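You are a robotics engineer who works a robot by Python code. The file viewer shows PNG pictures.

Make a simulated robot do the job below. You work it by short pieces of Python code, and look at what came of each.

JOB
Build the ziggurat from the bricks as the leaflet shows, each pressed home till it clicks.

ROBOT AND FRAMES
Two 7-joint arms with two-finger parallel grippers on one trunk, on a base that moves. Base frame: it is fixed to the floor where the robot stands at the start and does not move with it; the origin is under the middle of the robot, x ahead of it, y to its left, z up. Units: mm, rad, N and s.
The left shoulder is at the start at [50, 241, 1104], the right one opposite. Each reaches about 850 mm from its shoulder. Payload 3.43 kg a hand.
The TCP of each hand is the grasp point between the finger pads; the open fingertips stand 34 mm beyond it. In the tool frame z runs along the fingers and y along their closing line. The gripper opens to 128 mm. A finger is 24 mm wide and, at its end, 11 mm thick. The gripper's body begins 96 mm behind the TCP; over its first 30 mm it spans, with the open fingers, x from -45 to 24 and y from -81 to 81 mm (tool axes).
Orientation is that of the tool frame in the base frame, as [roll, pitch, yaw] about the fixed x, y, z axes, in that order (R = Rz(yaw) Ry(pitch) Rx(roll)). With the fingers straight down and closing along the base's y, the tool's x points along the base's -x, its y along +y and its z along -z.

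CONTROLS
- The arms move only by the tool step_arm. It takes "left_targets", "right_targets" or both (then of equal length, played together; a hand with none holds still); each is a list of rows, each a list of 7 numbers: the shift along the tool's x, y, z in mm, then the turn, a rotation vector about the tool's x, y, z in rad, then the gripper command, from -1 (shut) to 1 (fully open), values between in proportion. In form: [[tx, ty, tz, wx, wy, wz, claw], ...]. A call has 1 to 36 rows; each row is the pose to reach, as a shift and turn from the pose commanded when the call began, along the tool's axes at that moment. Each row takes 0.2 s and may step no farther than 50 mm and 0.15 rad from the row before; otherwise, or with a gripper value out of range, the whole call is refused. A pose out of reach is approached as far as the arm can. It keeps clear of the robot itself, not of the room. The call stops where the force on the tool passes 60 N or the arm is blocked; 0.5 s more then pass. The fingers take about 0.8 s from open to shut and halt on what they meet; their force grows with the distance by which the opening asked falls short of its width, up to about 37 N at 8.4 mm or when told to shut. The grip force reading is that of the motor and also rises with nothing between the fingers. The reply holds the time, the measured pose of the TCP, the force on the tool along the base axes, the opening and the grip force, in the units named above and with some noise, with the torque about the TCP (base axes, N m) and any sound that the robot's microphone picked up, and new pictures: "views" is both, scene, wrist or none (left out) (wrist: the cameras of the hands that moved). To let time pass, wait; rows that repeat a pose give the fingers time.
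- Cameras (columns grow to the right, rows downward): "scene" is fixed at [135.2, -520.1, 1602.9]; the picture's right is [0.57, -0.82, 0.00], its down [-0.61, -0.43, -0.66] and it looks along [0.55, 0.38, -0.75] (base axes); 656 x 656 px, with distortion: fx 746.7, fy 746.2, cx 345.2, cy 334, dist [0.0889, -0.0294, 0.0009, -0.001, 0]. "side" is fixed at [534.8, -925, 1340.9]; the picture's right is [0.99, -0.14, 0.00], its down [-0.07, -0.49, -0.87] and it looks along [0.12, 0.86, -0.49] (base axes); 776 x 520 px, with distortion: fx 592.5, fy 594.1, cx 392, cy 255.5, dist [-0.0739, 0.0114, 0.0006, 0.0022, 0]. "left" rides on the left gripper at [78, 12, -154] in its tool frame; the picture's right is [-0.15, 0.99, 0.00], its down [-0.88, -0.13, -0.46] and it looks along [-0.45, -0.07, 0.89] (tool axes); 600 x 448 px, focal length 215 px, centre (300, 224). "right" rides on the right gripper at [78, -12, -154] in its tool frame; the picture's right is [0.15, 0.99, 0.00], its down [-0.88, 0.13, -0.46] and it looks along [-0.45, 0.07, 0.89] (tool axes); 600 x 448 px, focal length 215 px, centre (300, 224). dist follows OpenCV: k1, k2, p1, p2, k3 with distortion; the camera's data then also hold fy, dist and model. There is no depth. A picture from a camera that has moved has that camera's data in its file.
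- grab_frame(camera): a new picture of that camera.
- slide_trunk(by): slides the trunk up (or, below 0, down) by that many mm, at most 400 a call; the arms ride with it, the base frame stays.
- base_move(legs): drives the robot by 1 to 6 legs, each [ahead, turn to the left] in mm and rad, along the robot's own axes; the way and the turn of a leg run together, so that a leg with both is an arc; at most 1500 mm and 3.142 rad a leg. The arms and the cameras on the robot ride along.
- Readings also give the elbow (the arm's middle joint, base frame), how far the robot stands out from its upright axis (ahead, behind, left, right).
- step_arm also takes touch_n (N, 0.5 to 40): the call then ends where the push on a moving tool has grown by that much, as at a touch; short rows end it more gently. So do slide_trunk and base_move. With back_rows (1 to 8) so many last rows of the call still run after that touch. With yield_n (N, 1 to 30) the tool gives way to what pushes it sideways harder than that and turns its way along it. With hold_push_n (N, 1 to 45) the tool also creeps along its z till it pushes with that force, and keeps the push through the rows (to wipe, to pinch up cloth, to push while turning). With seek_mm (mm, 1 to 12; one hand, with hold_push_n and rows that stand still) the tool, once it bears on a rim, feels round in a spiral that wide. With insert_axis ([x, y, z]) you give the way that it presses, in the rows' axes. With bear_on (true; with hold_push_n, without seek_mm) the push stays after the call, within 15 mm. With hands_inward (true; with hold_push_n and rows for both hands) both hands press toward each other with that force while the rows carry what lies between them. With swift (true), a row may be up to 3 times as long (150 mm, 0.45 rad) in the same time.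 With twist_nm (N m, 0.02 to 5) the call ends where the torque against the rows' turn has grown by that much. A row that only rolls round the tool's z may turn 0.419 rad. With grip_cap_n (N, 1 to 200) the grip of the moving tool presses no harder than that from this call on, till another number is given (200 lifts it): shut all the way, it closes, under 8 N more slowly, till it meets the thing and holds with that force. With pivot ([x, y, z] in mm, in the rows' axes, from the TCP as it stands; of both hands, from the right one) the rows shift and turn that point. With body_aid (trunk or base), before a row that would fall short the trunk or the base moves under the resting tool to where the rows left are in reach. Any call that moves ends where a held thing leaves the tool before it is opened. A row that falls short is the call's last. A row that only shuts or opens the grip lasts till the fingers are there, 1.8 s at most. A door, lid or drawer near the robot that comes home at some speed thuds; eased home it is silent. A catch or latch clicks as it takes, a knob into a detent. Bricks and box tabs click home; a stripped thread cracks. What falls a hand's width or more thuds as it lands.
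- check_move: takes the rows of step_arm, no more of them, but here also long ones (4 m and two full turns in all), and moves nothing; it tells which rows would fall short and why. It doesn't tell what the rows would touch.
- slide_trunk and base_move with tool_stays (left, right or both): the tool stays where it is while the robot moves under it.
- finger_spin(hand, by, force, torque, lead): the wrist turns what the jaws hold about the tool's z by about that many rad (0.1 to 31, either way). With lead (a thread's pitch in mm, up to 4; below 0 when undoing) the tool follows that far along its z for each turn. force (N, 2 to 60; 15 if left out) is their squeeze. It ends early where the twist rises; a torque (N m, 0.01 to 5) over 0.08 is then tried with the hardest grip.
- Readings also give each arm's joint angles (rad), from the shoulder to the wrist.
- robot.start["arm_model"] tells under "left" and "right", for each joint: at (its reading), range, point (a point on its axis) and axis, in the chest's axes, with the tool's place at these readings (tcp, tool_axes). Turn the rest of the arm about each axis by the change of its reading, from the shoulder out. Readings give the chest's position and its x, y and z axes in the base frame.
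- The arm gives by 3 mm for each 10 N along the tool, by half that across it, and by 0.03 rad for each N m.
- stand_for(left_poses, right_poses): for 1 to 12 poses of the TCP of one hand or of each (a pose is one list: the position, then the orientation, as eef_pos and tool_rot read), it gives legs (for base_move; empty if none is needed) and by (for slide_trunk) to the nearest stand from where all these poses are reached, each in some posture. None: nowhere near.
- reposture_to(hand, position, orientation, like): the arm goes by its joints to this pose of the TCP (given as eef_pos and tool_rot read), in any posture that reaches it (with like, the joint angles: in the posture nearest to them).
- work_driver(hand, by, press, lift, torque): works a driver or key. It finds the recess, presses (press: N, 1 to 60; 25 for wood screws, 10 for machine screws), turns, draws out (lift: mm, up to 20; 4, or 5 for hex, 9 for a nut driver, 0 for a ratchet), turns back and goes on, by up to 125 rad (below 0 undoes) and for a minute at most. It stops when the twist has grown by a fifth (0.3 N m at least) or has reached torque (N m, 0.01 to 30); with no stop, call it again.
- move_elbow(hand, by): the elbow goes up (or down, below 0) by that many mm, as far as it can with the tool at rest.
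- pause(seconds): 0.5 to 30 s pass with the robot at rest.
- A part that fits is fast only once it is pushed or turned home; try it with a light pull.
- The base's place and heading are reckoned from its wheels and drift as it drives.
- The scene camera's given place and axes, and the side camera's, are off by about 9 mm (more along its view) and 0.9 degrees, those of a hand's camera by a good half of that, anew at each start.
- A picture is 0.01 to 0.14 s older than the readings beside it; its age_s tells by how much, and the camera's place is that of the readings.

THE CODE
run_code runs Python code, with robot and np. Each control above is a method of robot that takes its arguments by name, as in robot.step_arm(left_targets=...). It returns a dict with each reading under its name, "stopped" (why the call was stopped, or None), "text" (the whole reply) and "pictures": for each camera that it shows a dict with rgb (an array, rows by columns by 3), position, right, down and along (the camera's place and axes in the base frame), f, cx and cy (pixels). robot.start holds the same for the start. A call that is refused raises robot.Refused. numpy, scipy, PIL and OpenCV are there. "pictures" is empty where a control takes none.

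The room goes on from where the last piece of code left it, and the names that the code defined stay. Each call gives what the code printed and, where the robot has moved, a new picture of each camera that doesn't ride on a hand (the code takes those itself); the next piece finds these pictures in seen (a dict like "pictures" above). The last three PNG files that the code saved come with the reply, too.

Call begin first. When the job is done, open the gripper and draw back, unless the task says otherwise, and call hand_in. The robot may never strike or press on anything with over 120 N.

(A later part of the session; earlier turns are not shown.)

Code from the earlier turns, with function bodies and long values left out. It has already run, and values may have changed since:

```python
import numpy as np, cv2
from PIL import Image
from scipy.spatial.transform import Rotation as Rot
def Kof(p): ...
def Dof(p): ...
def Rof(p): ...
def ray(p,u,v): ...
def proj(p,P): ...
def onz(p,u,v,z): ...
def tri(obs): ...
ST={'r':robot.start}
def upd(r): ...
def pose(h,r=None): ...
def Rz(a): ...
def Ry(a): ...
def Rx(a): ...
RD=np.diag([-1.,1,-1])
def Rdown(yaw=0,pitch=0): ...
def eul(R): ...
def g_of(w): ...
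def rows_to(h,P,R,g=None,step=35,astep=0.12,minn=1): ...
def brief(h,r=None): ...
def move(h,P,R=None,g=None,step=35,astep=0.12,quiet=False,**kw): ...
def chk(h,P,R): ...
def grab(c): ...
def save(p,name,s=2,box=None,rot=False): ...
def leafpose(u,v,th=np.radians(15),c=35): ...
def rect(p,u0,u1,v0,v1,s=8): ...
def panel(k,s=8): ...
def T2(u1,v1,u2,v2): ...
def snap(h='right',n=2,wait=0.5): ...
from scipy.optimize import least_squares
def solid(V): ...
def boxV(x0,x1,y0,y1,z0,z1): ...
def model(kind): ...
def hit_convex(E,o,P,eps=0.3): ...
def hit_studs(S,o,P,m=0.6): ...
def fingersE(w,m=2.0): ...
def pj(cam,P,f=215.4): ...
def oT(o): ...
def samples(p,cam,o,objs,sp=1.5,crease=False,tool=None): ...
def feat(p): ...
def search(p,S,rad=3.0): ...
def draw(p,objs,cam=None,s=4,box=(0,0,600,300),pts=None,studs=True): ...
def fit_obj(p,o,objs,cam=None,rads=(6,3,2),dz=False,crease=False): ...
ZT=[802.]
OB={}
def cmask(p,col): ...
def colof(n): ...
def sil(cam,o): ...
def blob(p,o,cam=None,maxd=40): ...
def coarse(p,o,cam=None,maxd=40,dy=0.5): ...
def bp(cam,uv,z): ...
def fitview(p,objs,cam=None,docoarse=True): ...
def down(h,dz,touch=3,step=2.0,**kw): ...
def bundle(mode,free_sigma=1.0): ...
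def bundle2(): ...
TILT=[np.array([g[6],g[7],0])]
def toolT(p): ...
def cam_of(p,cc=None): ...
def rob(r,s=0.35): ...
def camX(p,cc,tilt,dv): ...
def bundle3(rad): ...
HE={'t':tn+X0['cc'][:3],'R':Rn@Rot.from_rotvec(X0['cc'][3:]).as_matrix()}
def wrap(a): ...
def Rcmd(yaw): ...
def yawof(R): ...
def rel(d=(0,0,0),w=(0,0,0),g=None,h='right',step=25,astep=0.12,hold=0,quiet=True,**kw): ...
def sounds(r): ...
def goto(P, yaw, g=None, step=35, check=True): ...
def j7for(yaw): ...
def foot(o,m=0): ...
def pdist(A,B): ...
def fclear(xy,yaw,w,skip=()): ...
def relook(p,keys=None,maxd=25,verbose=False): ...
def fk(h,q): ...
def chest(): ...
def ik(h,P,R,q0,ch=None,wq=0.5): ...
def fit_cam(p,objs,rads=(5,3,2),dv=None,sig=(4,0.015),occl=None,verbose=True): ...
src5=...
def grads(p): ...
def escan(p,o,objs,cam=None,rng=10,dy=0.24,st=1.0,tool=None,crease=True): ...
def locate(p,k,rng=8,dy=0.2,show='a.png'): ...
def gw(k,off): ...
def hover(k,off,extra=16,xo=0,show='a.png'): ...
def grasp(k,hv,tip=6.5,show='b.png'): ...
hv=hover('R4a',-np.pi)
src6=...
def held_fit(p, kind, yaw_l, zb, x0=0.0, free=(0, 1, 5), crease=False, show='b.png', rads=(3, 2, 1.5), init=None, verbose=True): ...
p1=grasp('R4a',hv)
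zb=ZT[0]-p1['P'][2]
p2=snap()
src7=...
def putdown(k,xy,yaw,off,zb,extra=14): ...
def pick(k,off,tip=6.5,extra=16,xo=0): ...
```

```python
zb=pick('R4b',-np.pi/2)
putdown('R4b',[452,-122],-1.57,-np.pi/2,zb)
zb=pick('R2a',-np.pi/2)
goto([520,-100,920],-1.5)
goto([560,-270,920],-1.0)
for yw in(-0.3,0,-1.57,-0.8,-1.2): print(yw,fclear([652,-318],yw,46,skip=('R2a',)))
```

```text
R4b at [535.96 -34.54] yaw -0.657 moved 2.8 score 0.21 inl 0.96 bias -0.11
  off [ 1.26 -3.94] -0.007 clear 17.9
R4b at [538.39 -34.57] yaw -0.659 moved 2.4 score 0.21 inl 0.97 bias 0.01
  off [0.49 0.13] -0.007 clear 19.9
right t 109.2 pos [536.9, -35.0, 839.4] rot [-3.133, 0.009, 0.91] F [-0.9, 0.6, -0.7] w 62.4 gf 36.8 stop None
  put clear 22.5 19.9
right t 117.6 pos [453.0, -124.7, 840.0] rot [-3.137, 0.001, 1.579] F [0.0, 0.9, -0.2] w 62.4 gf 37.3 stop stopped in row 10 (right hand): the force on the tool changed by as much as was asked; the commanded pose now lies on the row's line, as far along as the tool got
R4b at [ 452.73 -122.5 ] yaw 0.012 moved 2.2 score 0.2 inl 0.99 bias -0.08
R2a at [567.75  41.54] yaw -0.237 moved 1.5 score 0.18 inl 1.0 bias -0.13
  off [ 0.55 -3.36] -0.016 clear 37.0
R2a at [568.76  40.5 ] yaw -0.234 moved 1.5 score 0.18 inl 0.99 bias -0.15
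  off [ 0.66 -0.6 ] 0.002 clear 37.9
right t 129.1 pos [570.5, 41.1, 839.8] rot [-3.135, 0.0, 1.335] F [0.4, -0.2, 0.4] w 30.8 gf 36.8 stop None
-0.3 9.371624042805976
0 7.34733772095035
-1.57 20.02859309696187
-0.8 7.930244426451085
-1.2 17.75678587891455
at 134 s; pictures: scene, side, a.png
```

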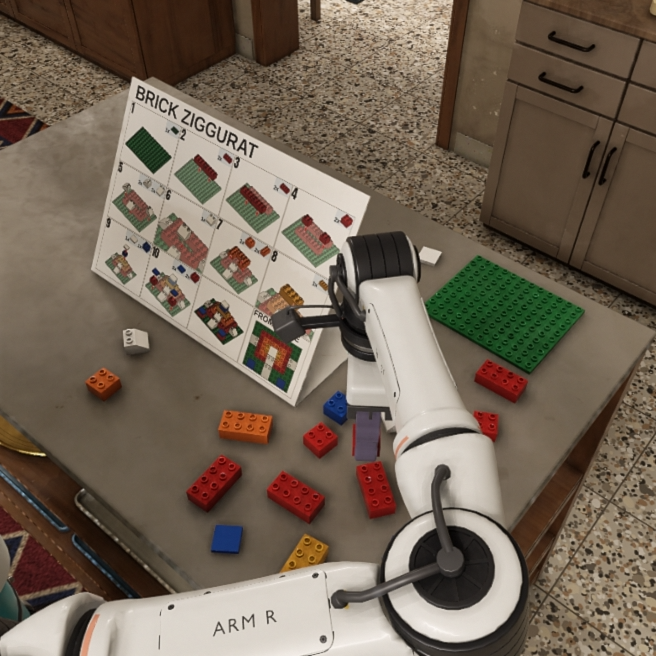

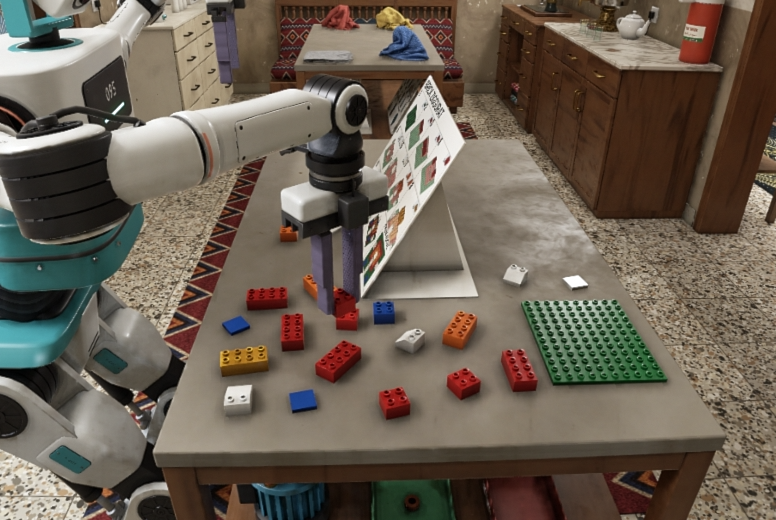

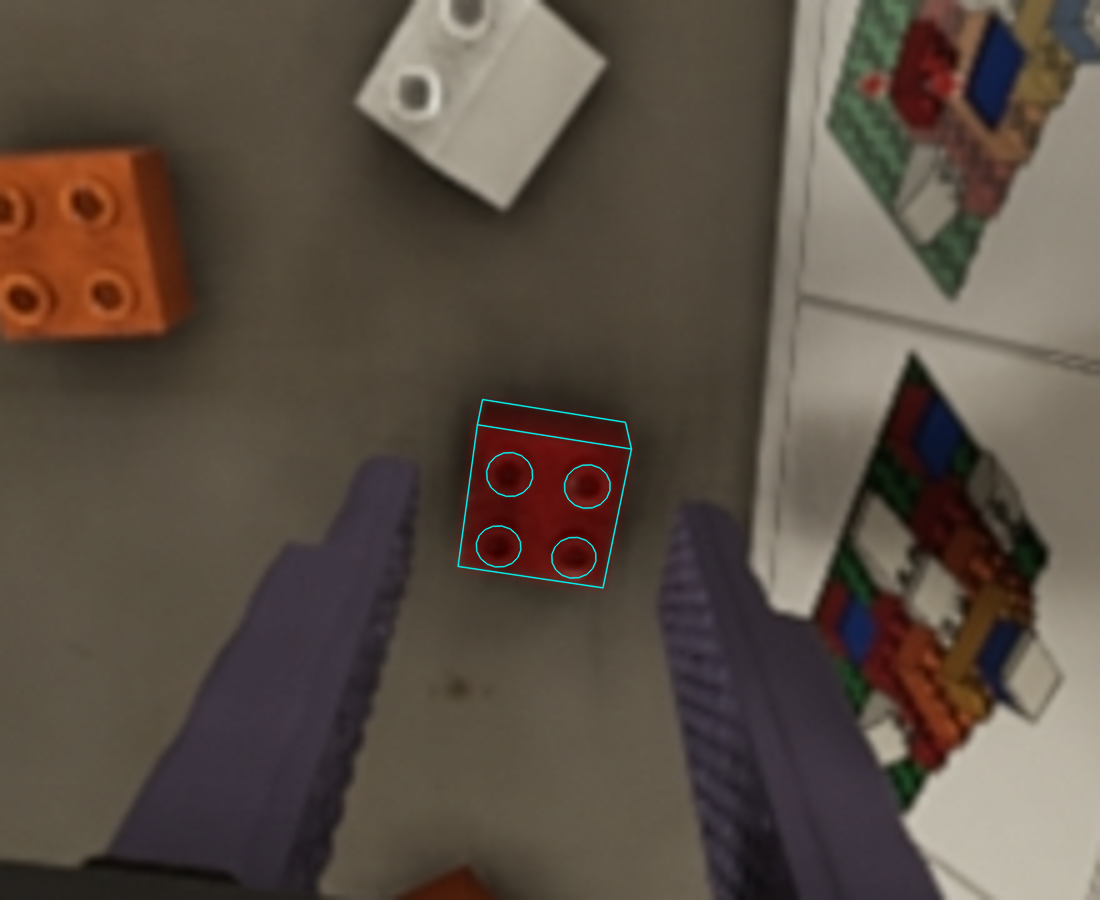

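```python
LEAF=np.array([(601,-131),(629,285),(820,272),(791,-143.)])
def fclear(xy,yaw,w,skip=()):
    R=Rz(yaw)[:2,:2];c=99
    for s in(-1,1):
        F=np.array([[-12,s*w/2],[12,s*w/2],[12,s*(w/2+12)],[-12,s*(w/2+12)]])@R.T+np.array(xy[:2])
        c=min(c,pdist(F,LEAF))
        for k,o in OB.items():
            if k not in skip and not o.get('placed'): c=min(c,pdist(F,foot(o)))
    return c
putdown('R2a',[652,-318],-1.57,-np.pi/2,zb)
goto([520,-200,920],-1.2)
zb=pick('O2',-np.pi/2)
putdown('O2',[562,-395],0,-np.pi/2,zb)
OB['Sa']['p'][:2]=[566,123];OB['Sa']['yaw']=-0.88
hv=hover('Sa',0)
```

```text
put clear 26.3 20.0
right t 139.6 pos [649.4, -316.1, 840.3] rot [-3.133, 0.005, 1.575] F [0.8, -1.0, 0.7] w 30.2 gf 37.3 stop stopped in row 7 (right hand): the force on the tool changed by as much as was asked; the commanded pose now lies on the row's line, as far along as the tool got
R2a at [ 650.25 -315.01] yaw 0.012 moved 1.4 score 0.21 inl 0.96 bias -0.47
O2 at [483.71 100.56] yaw -0.03 moved 1.7 score 0.23 inl 1.0 bias 0.14
  off [ 0.91 -1.54] -0.003 clear 19.6
O2 at [485.03 100.32] yaw -0.029 moved 1.3 score 0.24 inl 0.97 bias 0.15
  off [-1.07 -0.58] -0.002 clear 18.7
O2 at [482.6  100.01] yaw -0.035 moved 2.4 score 0.24 inl 0.97 bias 0.1
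  off [0.4  0.51] -0.009 clear 20.8
right t 153.6 pos [484.4, 100.9, 841.9] rot [-3.137, 0.002, 1.533] F [0.1, -0.1, 0.2] w 30.5 gf 36.3 stop None
  put clear 21.7 25.7
right t 163.4 pos [559.1, -396.4, 841.0] rot [-3.137, -0.003, 3.135] F [-0.5, -0.2, 0.5] w 30.5 gf 37.4 stop None
O2 at [ 561.73 -394.81] yaw 1.578 moved 1.9 score 0.25 inl 0.98 bias 0.18
Sa at [565.01 120.43] yaw -0.706 moved 2.8 score 0.31 inl 0.89 bias 0.44
  off [ 0.21 -3.87] 0.167 clear 21.7
Sa at [564.47 121.9 ] yaw -0.714 moved 1.6 score 0.29 inl 0.88 bias 0.5
  off [-0.23  1.1 ] 0.002 clear 22.2
Sa at [564.14 120.93] yaw -0.712 moved 1.0 score 0.3 inl 0.88 bias 0.51
  off [-0.16 -0.47] 0.003 clear 22.5
at 174 s; pictures: scene, side, a.png
```

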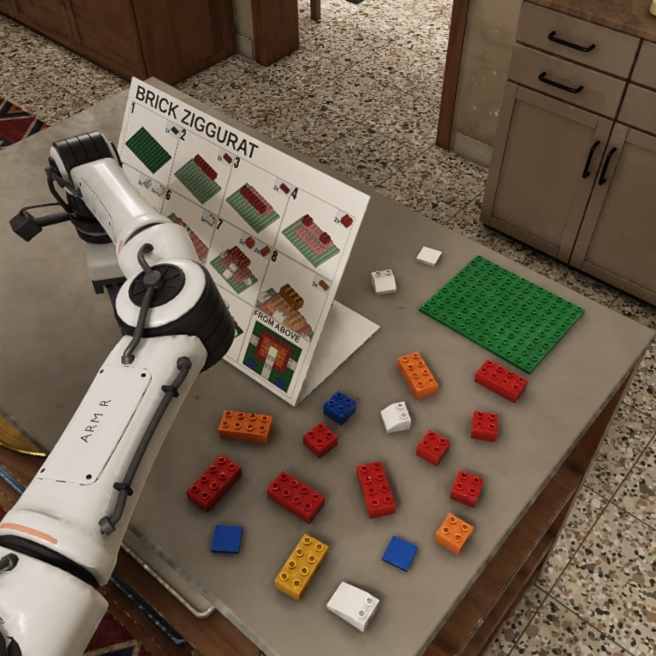

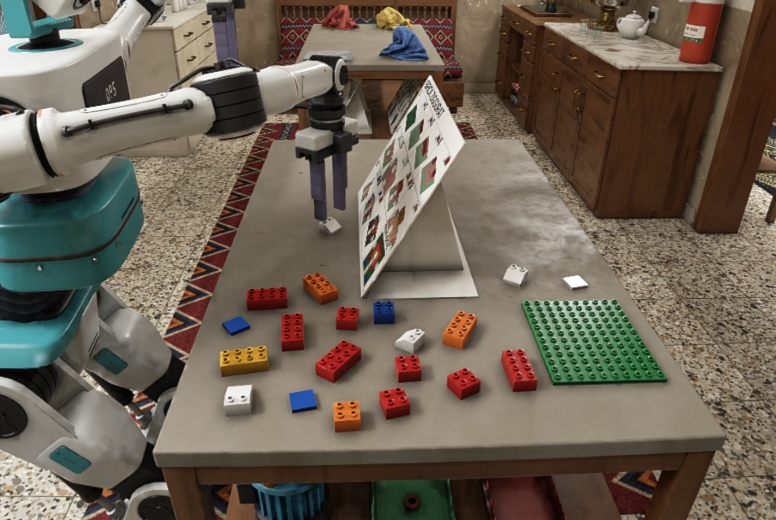

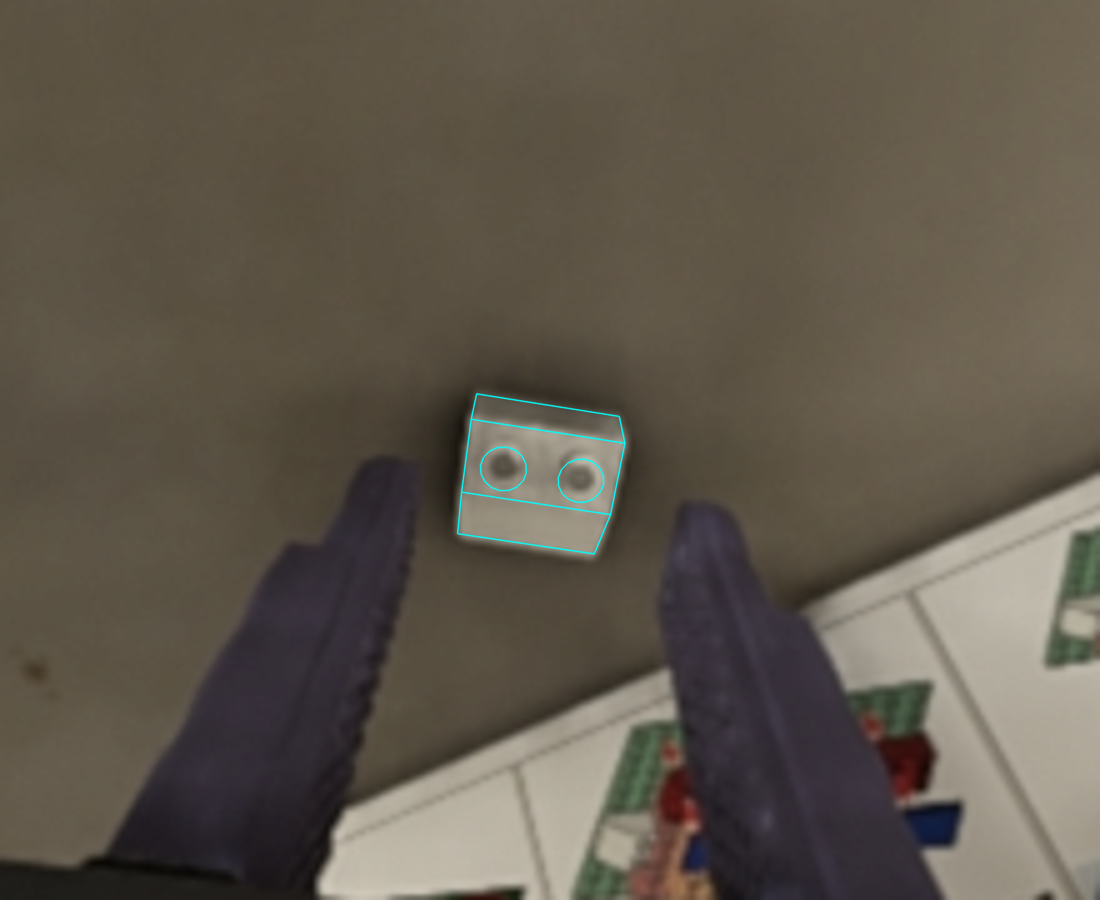

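```python
p1=grasp('Sa',hv);zb=ZT[0]-p1['P'][2];OB['Sa']['held']=True
rel([0,0,15],step=8);rel([0,0,55])
goto([510,-60,920],-0.6);goto([560,-280,920],-0.3)
p=putdown('Sa',[672,-408],-0.1,0,zb)
goto([660,-380,930],-1.57,g=1.0);p=snap();relook(p,verbose=True)
PL0=dict(name='plate',kind='plate',p=np.array([928,-272,ZT[0]]),yaw=np.pi/2-0.08)
Image.fromarray(draw(p,list(OB.values())+[PL0],s=3)).save('a.png')
```

```text
right t 177.2 pos [565.1, 120.3, 837.6] rot [-3.137, -0.002, 2.439] F [-0.3, 0.6, 0.9] w 30.8 gf 37.4 stop None
  put clear 17.6 23.5
right t 189.5 pos [671.6, -406.7, 836.7] rot [3.14, -0.008, 3.044] F [-0.1, 0.1, 0.2] w 30.8 gf 36.6 stop stopped in row 10 (right hand): the force on the tool changed by as much as was asked; the commanded pose now lies on the row's line, as far along as the tool got
Sa at [ 671.54 -405.63] yaw -0.082 moved 1.1 score 0.33 inl 0.9 bias 0.45
R2a [ 649.71 -315.7 ] 0.004 moved 1.5 inl 1.0 bias -0.06
Sa [ 671.79 -405.38] -0.095 moved 0.3 inl 0.95 bias 0.22
R4c [ 556.7  -289.16] 0.864 moved 2.1 inl 0.77 bias -0.43
Sb [ 662.31 -250.32] 2.413 moved 2.1 inl 0.96 bias 0.21
R2c [ 622.76 -379.17] 0.188 moved 1.5 inl 0.99 bias -0.41
O4b [ 741.12 -236.27] 0.997 moved 1.6 inl 1.0 bias -0.06
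R2d [ 719.03 -353.  ] 0.429 moved 3.5 inl 0.89 bias -0.24
R4d [ 800.88 -335.39] 1.541 moved 2.3 inl 1.0 bias -0.13
at 196 s; pictures: scene, side, a.png
```

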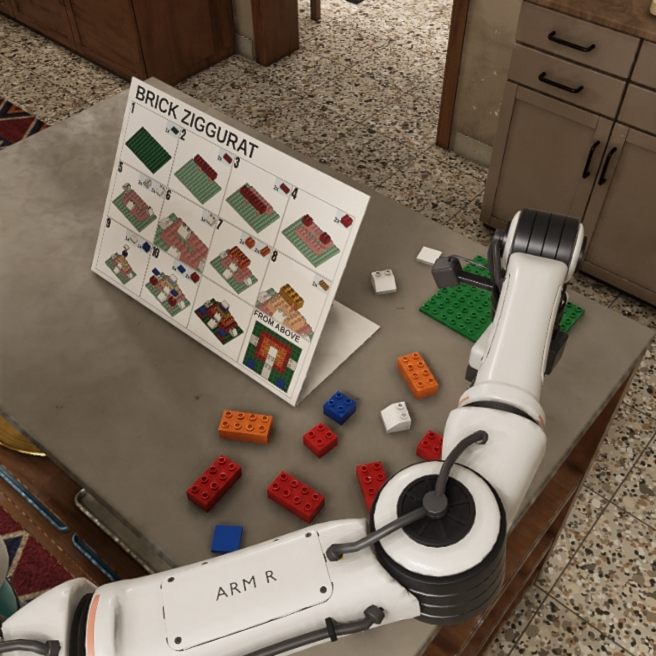

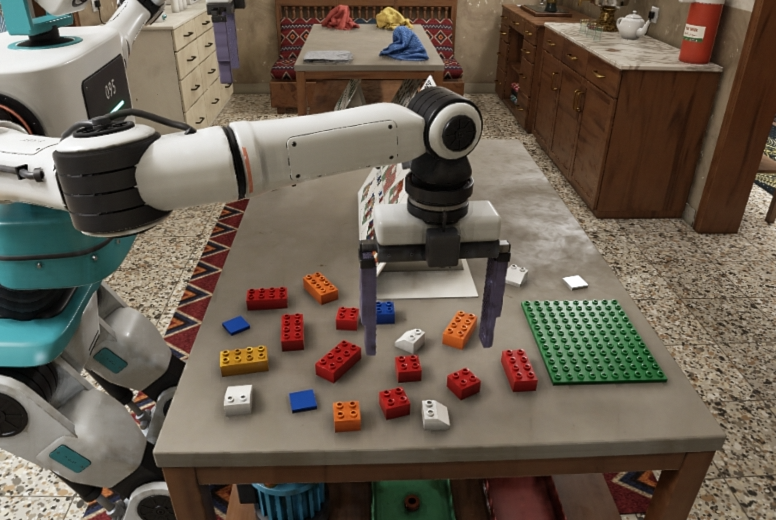

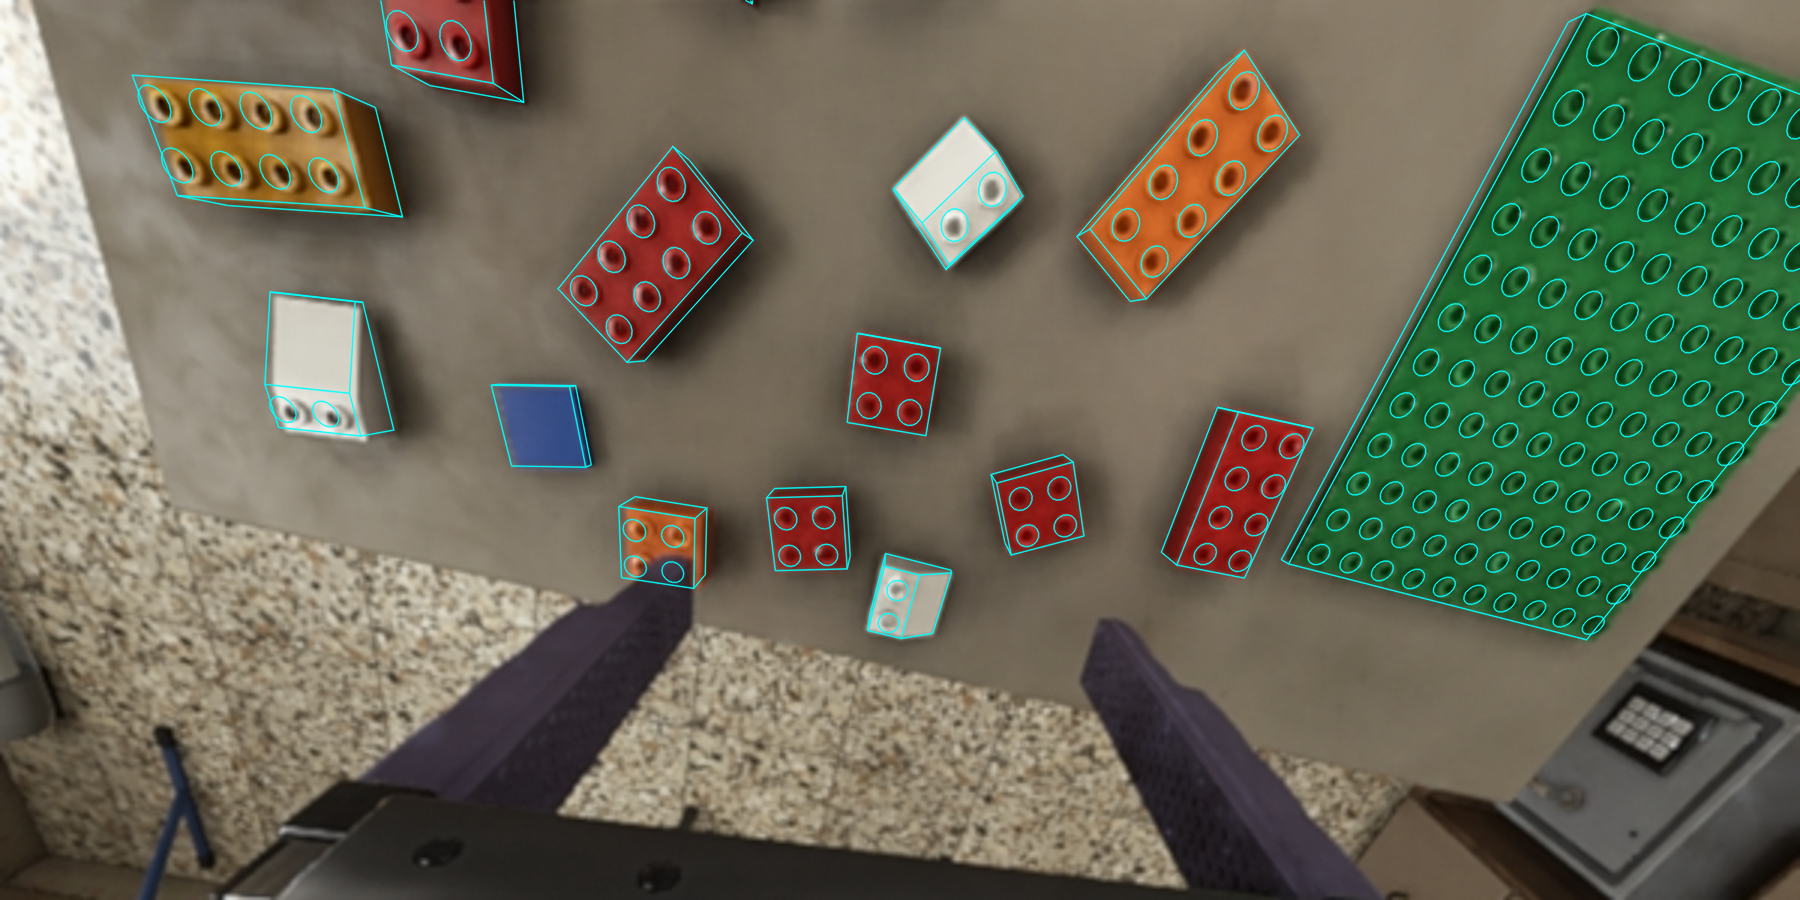

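```python
cam=cam_of(p)
TC=[bp(cam,np.array(uv)/3,ZT[0]) for uv in[(172,508),(1510,805),(40,0)]];print(TC)
OB['Sc']['p'][:2]=[868,-95];OB['Tw']['p'][:2]=[968,-121]
goto([560,-330,1000],-1.57)
goto([520,-30,1040],-1.57,g=g_of(50))
r=ST['r'];print(r['stands out'],r['right_elbow'],r['right_joint angles'])
r=upd(robot.base_move(legs=[[-170,0],[0,-np.pi/2]]));print(r['stopped'],r['robot x, y, heading'],r['stands out'])
save(grab('right'),'a.png',2,box=(0,0,600,300));save(grab('left'),'b.png',2,box=(0,0,600,300))
```

```text
[array([ 336.41, -419.5 ,  799.3 ]), array([1032.46, -477.46,  799.3 ]), array([ 351.96, -246.4 ,  799.3 ])]
[499.0, 280.0, 607.0, 361.0] [413.1, -307.3, 1229.5] [2.0, 0.267, -1.592, 1.508, -1.154, 1.689, -0.307]
None [-73.6, -1.0, -1.569] [499.0, 280.0, 608.0, 360.0]
at 205 s; pictures: scene, side, a.png, b.png
```

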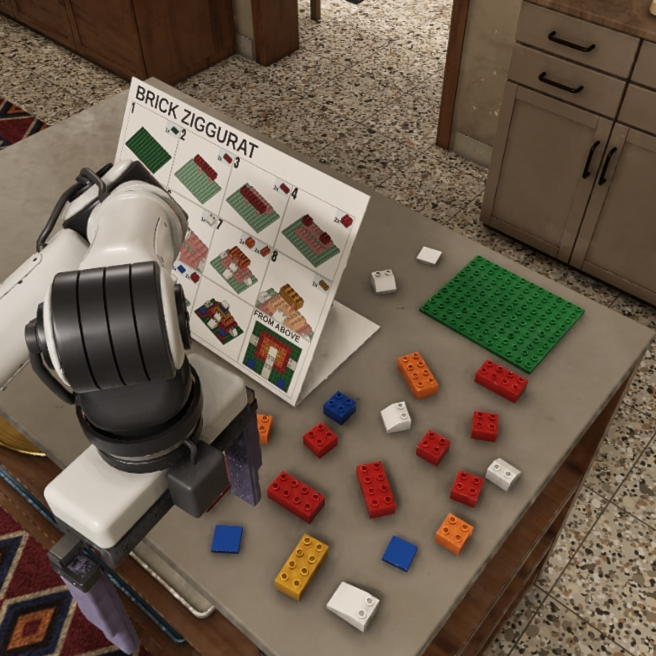

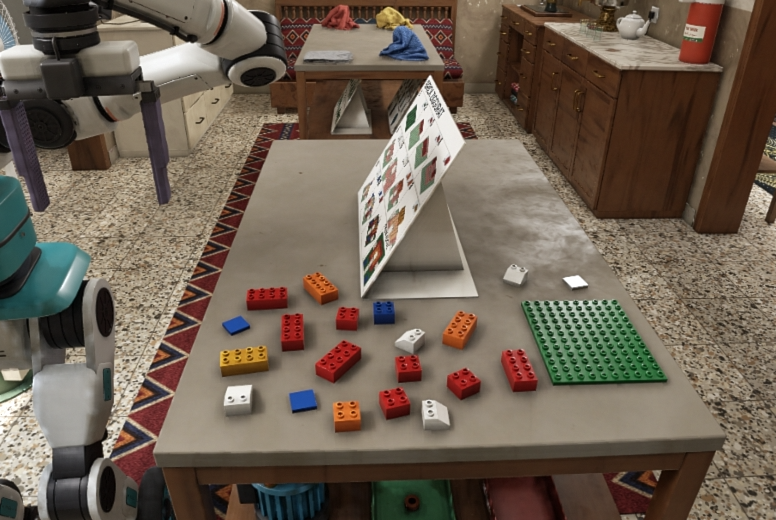

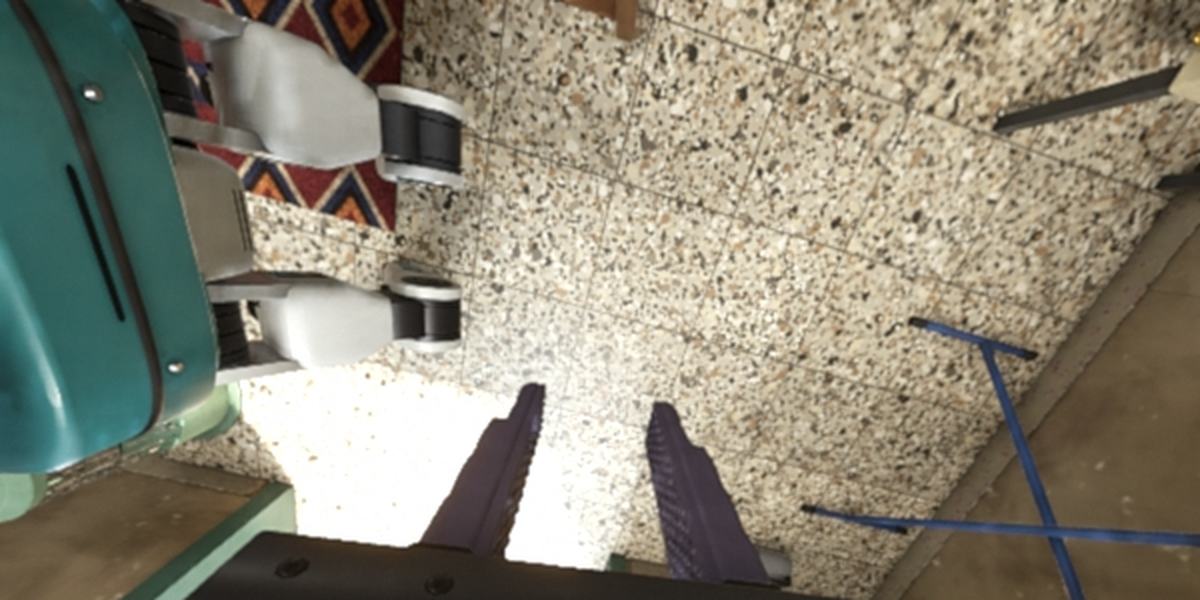

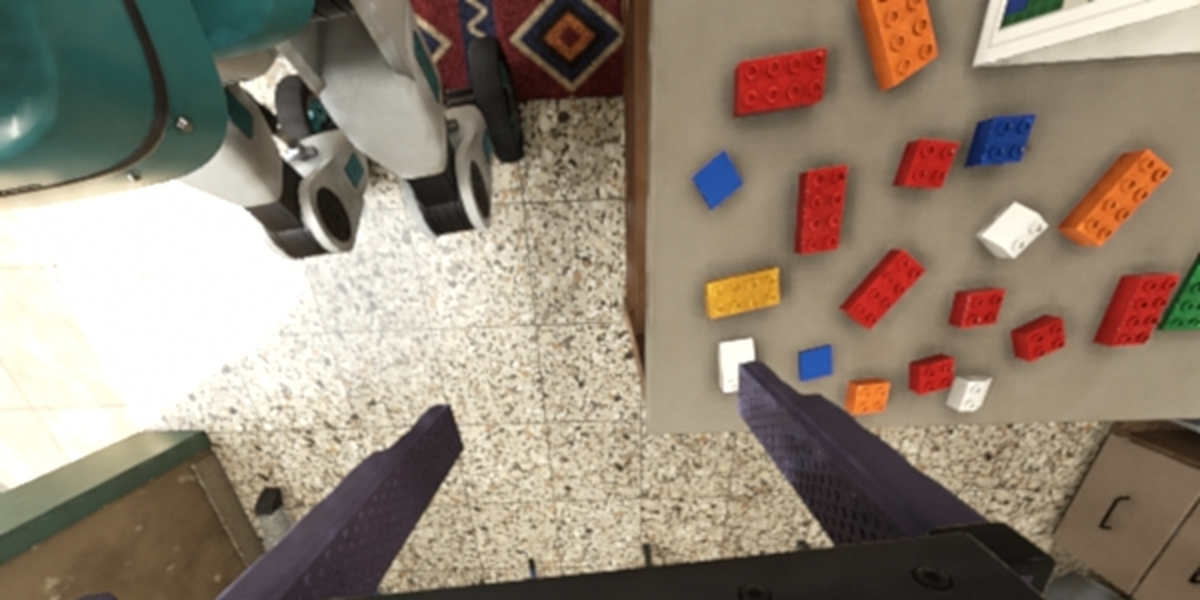

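```python
r=upd(robot.base_move(legs=[[650,0],[0,1.569-0.23]]));print(r['stopped'],r['robot x, y, heading'],r['stands out'])
a=grab('right');b=grab('left')
save(a,'a.png',2,box=(0,0,600,300));save(b,'b.png',2,box=(0,0,600,300))
print(proj(b,[[336,-420,799],[1032,-477,799]])*2,proj(a,[[335,-1252,0],[890,-1313,0],[313,-1210,392]])*2)
```

```text
None [-77.5, -631.7, -0.223] [500.0, 280.0, 607.0, 360.0]
[[546.36 394.88]
 [676.22 745.28]] [[612.95 438.88]
 [793.48 445.34]
 [605.33 499.34]]
at 212 s; pictures: scene, side, a.png, b.png
```

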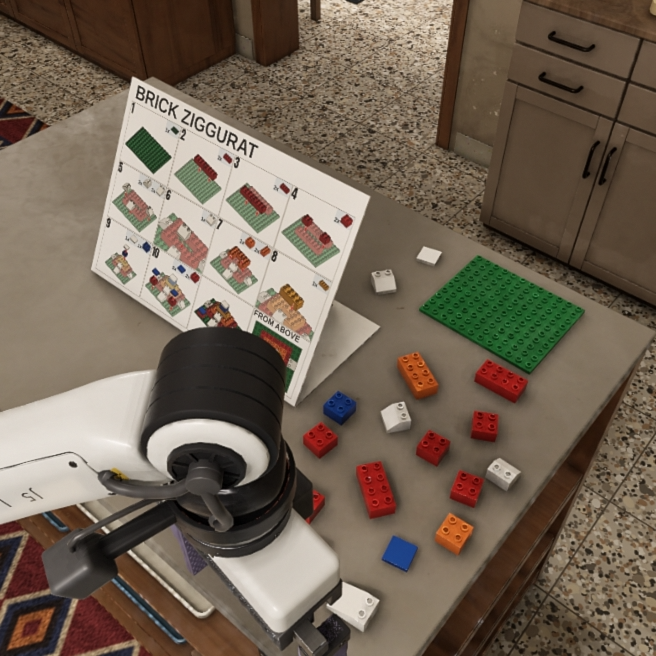

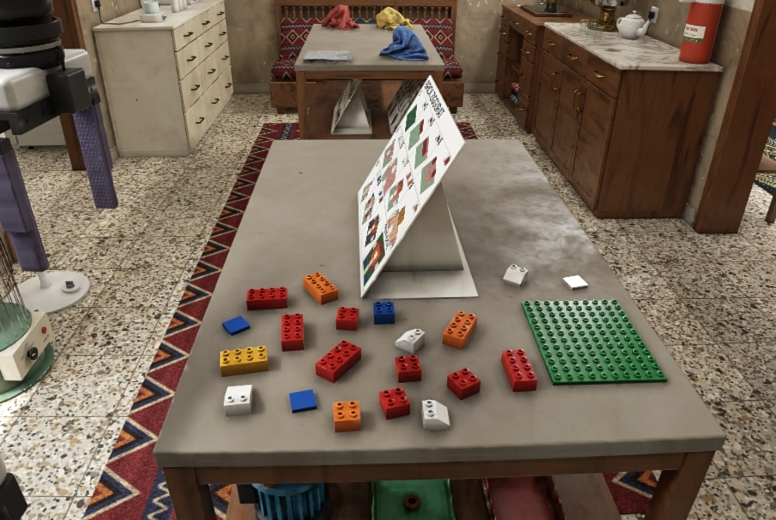

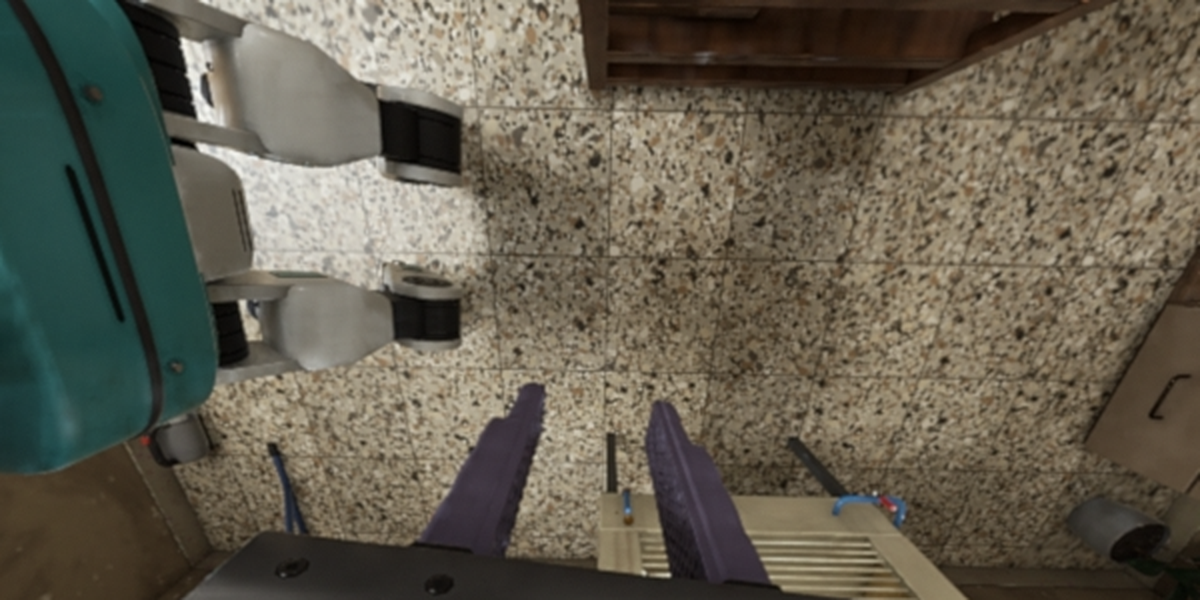

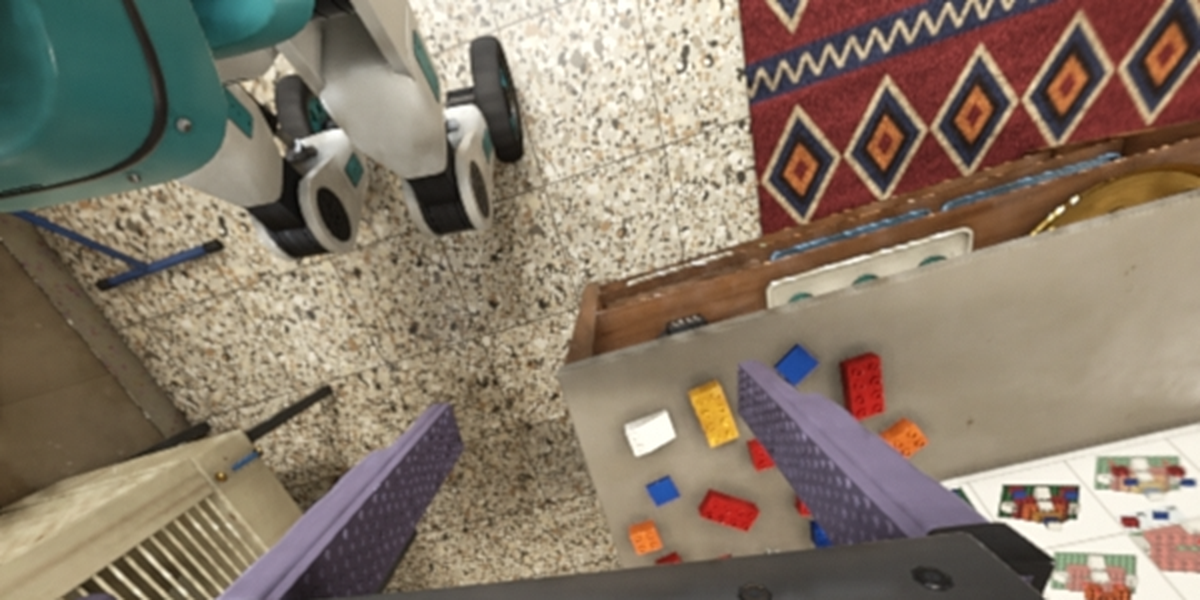

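```python
r=upd(robot.base_move(legs=[[0,-0.03],[515,0]]));print(r['stopped'],r['robot x, y, heading'],r['stands out'])
if not r['stopped']:
    r=upd(robot.base_move(legs=[[0,1.49-r['robot x, y, heading'][2]]]));print(r['stopped'],r['robot x, y, heading'],r['stands out'])
p=snap()
Image.fromarray(draw(p,list(OB.values())+[PL0],s=3)).save('a.png');print(p['P'],yawof(p['R']))
```

```text
None [404.8, -757.3, -0.244] [499.0, 280.0, 608.0, 360.0]
None [405.3, -757.3, 1.579] [500.0, 280.0, 608.0, 360.0]
[ 432.2 -323.3 1039.6] 0.0036078391786575847
at 221 s; pictures: scene, side, a.png
```

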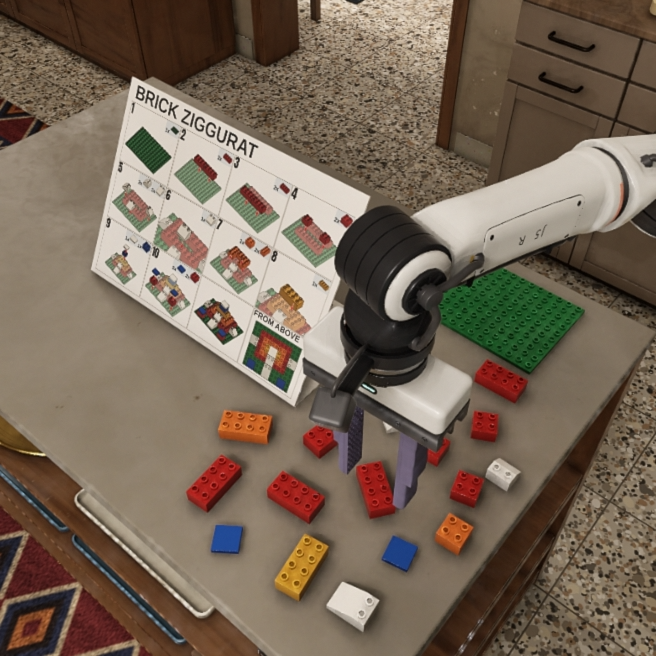

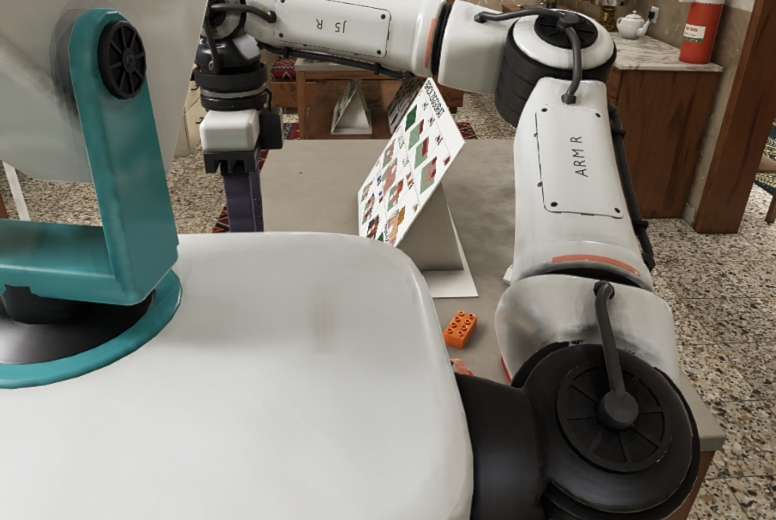

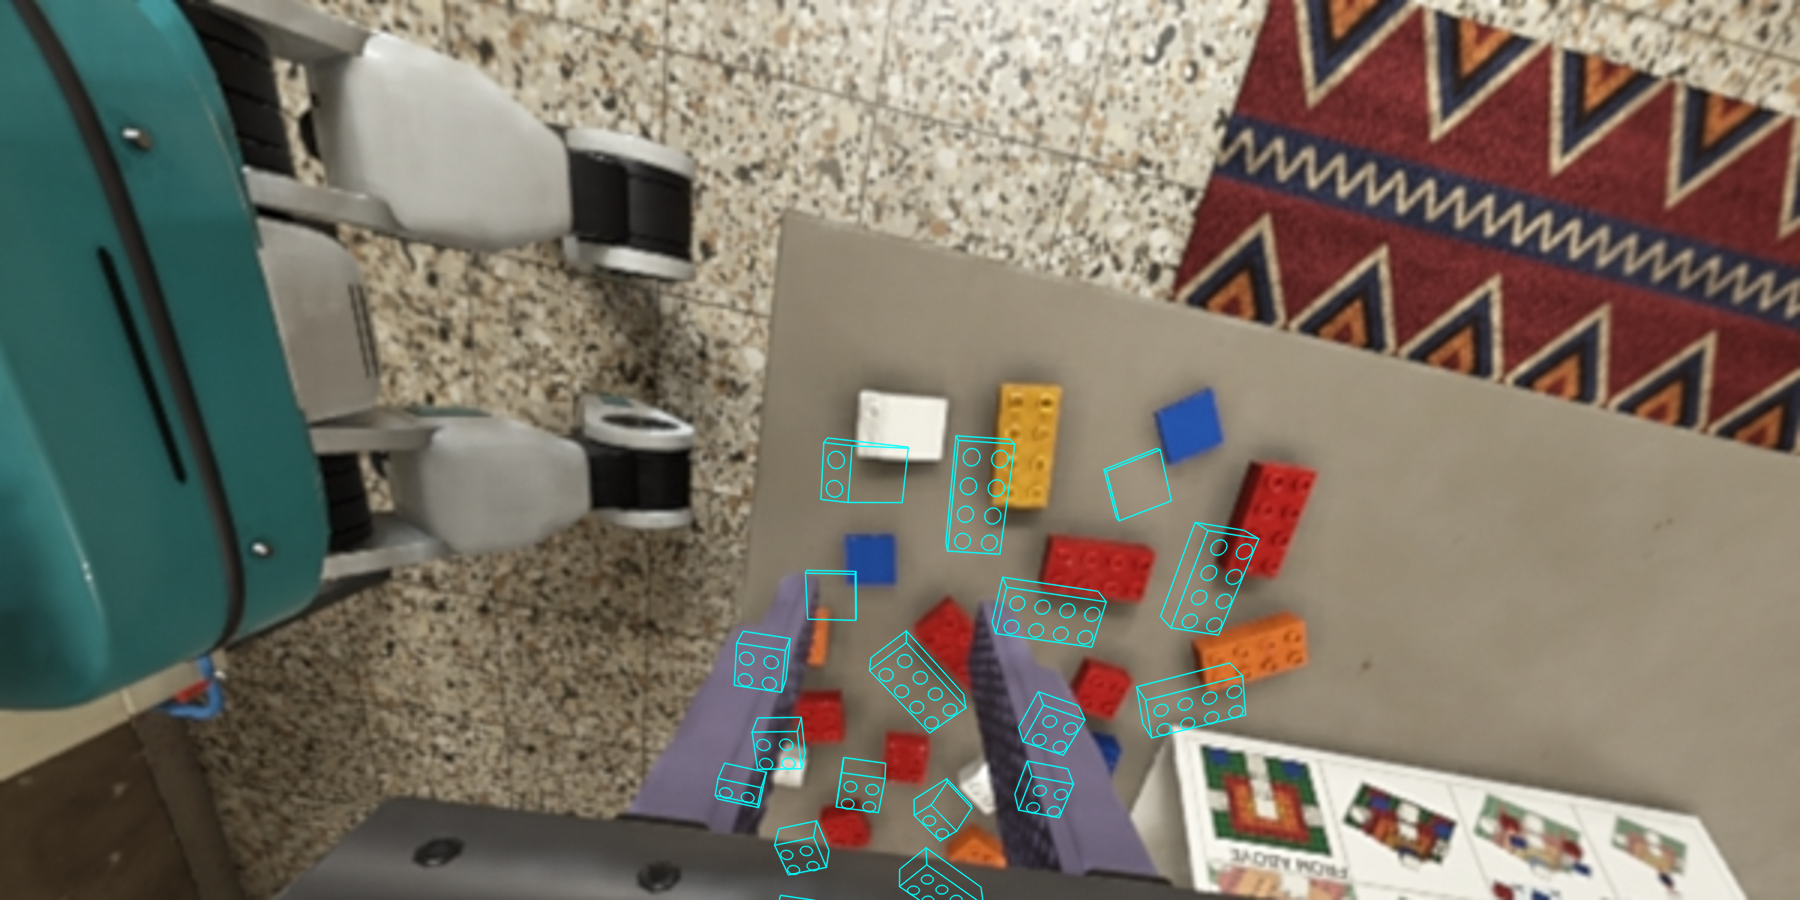

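```python
TILT0=TILT[0].copy()
TILT[0]=Rz(ST['r']['robot x, y, heading'][2])@np.array([0.003,-0.008,0])
def xform(a,t):
    global LEAF,TC
    R=Rz(a)
    for o in list(OB.values())+[PL0]: o['p']=R@o['p']+np.r_[t[:2],0];o['yaw']+=a
    LEAF=LEAF@R[:2,:2].T+t[:2];TC=[R@c+np.r_[t[:2],0] for c in TC]
def register(p,keys,maxd=20):
    A=[];B=[]
    for k in keys:
        o=OB[k];q=coarse(p,o,None,maxd=maxd,dy=0.15)
        if q is None or q['iou']<0.75: continue
        q=fit_obj(p,q,[],None,rads=(2,1.5))
        if q is not None and q['inl']>0.6: A.append(o['p'][:2]);B.append(q['p'][:2])
    A=np.array(A);B=np.array(B);a,b=A-A.mean(0),B-B.mean(0)
    an=np.arctan2((a[:,0]*b[:,1]-a[:,1]*b[:,0]).sum(),(a*b).sum());t=B.mean(0)-Rz(an)[:2,:2]@A.mean(0)
    print('reg',len(A),round(an,4),B.mean(0)-A.mean(0),np.linalg.norm(A@Rz(an)[:2,:2].T+t-B,axis=1));xform(an,t)
xform(0,np.array([-27,30.]))
register(p,['Tba','Tbb','Y4','R4a','R4b','O4a','R2a','R2b'],maxd=12)
print(TC,PL0['p'],OB['Tw']['p'],OB['Sc']['p'],ST['r']['robot x, y, heading'])
e=(TC[1]-TC[0]);e/=np.linalg.norm(e);c=np.r_[ST['r']['robot x, y, heading'][:2],ZT[0]]
print('edge dir',np.arctan2(e[1],e[0]),'dist',np.cross(e,c-TC[0])[2],'along',e@(c-TC[0]))
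print('knee',bp(cam_of(p),np.array([692,215])/3,480),bp(cam_of(p),np.array([692,470])/3,480))
```

```text
reg 7 0.0427 [-11.38  -6.02] [0.68 1.13 1.55 1.97 2.01 0.77 2.75]
[array([ 307.53, -402.53,  799.3 ]), array([1005.42, -430.71,  799.3 ]), array([ 315.68, -228.92,  799.3 ])] [ 892.28 -229.9   799.3 ] [925.8  -77.33 799.3 ] [824.78 -55.62 799.3 ] [405.3, -757.3, 1.579]
edge dir -0.04035821731165989 dist -350.5362392293451 along 112.00026943794789
knee [ 279.1  -539.46  480.  ] [ 508.92 -533.89  480.  ]
at 221 s; pictures: none, as the robot has not moved
```

```python
def odo(): return np.array(ST['r']['robot x, y, heading'])
def bm(a,t):
    r=upd(robot.base_move(legs=[[float(a),float(t)]]));print(r['stopped'],odo());return r
bm(0,0.15-odo()[2]);bm(88,0);bm(0,1.72-odo()[2])
if abs(odo()[2]-1.75)>0.04: bm(0,1.75-odo()[2])
TILT[0]=Rz(odo()[2])@np.array([0.003,-0.008,0])
p=snap()
Image.fromarray(draw(p,list(OB.values())+[PL0],s=3)).save('a.png');print(p['P'],yawof(p['R']))
```

```text
None [ 406.9  -757.7     0.15]
None [ 492.9  -742.4     0.14]
None [ 494.3  -743.      1.78]
[ 426.8 -315.1 1039.1] 0.20560983930847804
at 231 s; pictures: scene, side, a.png
```

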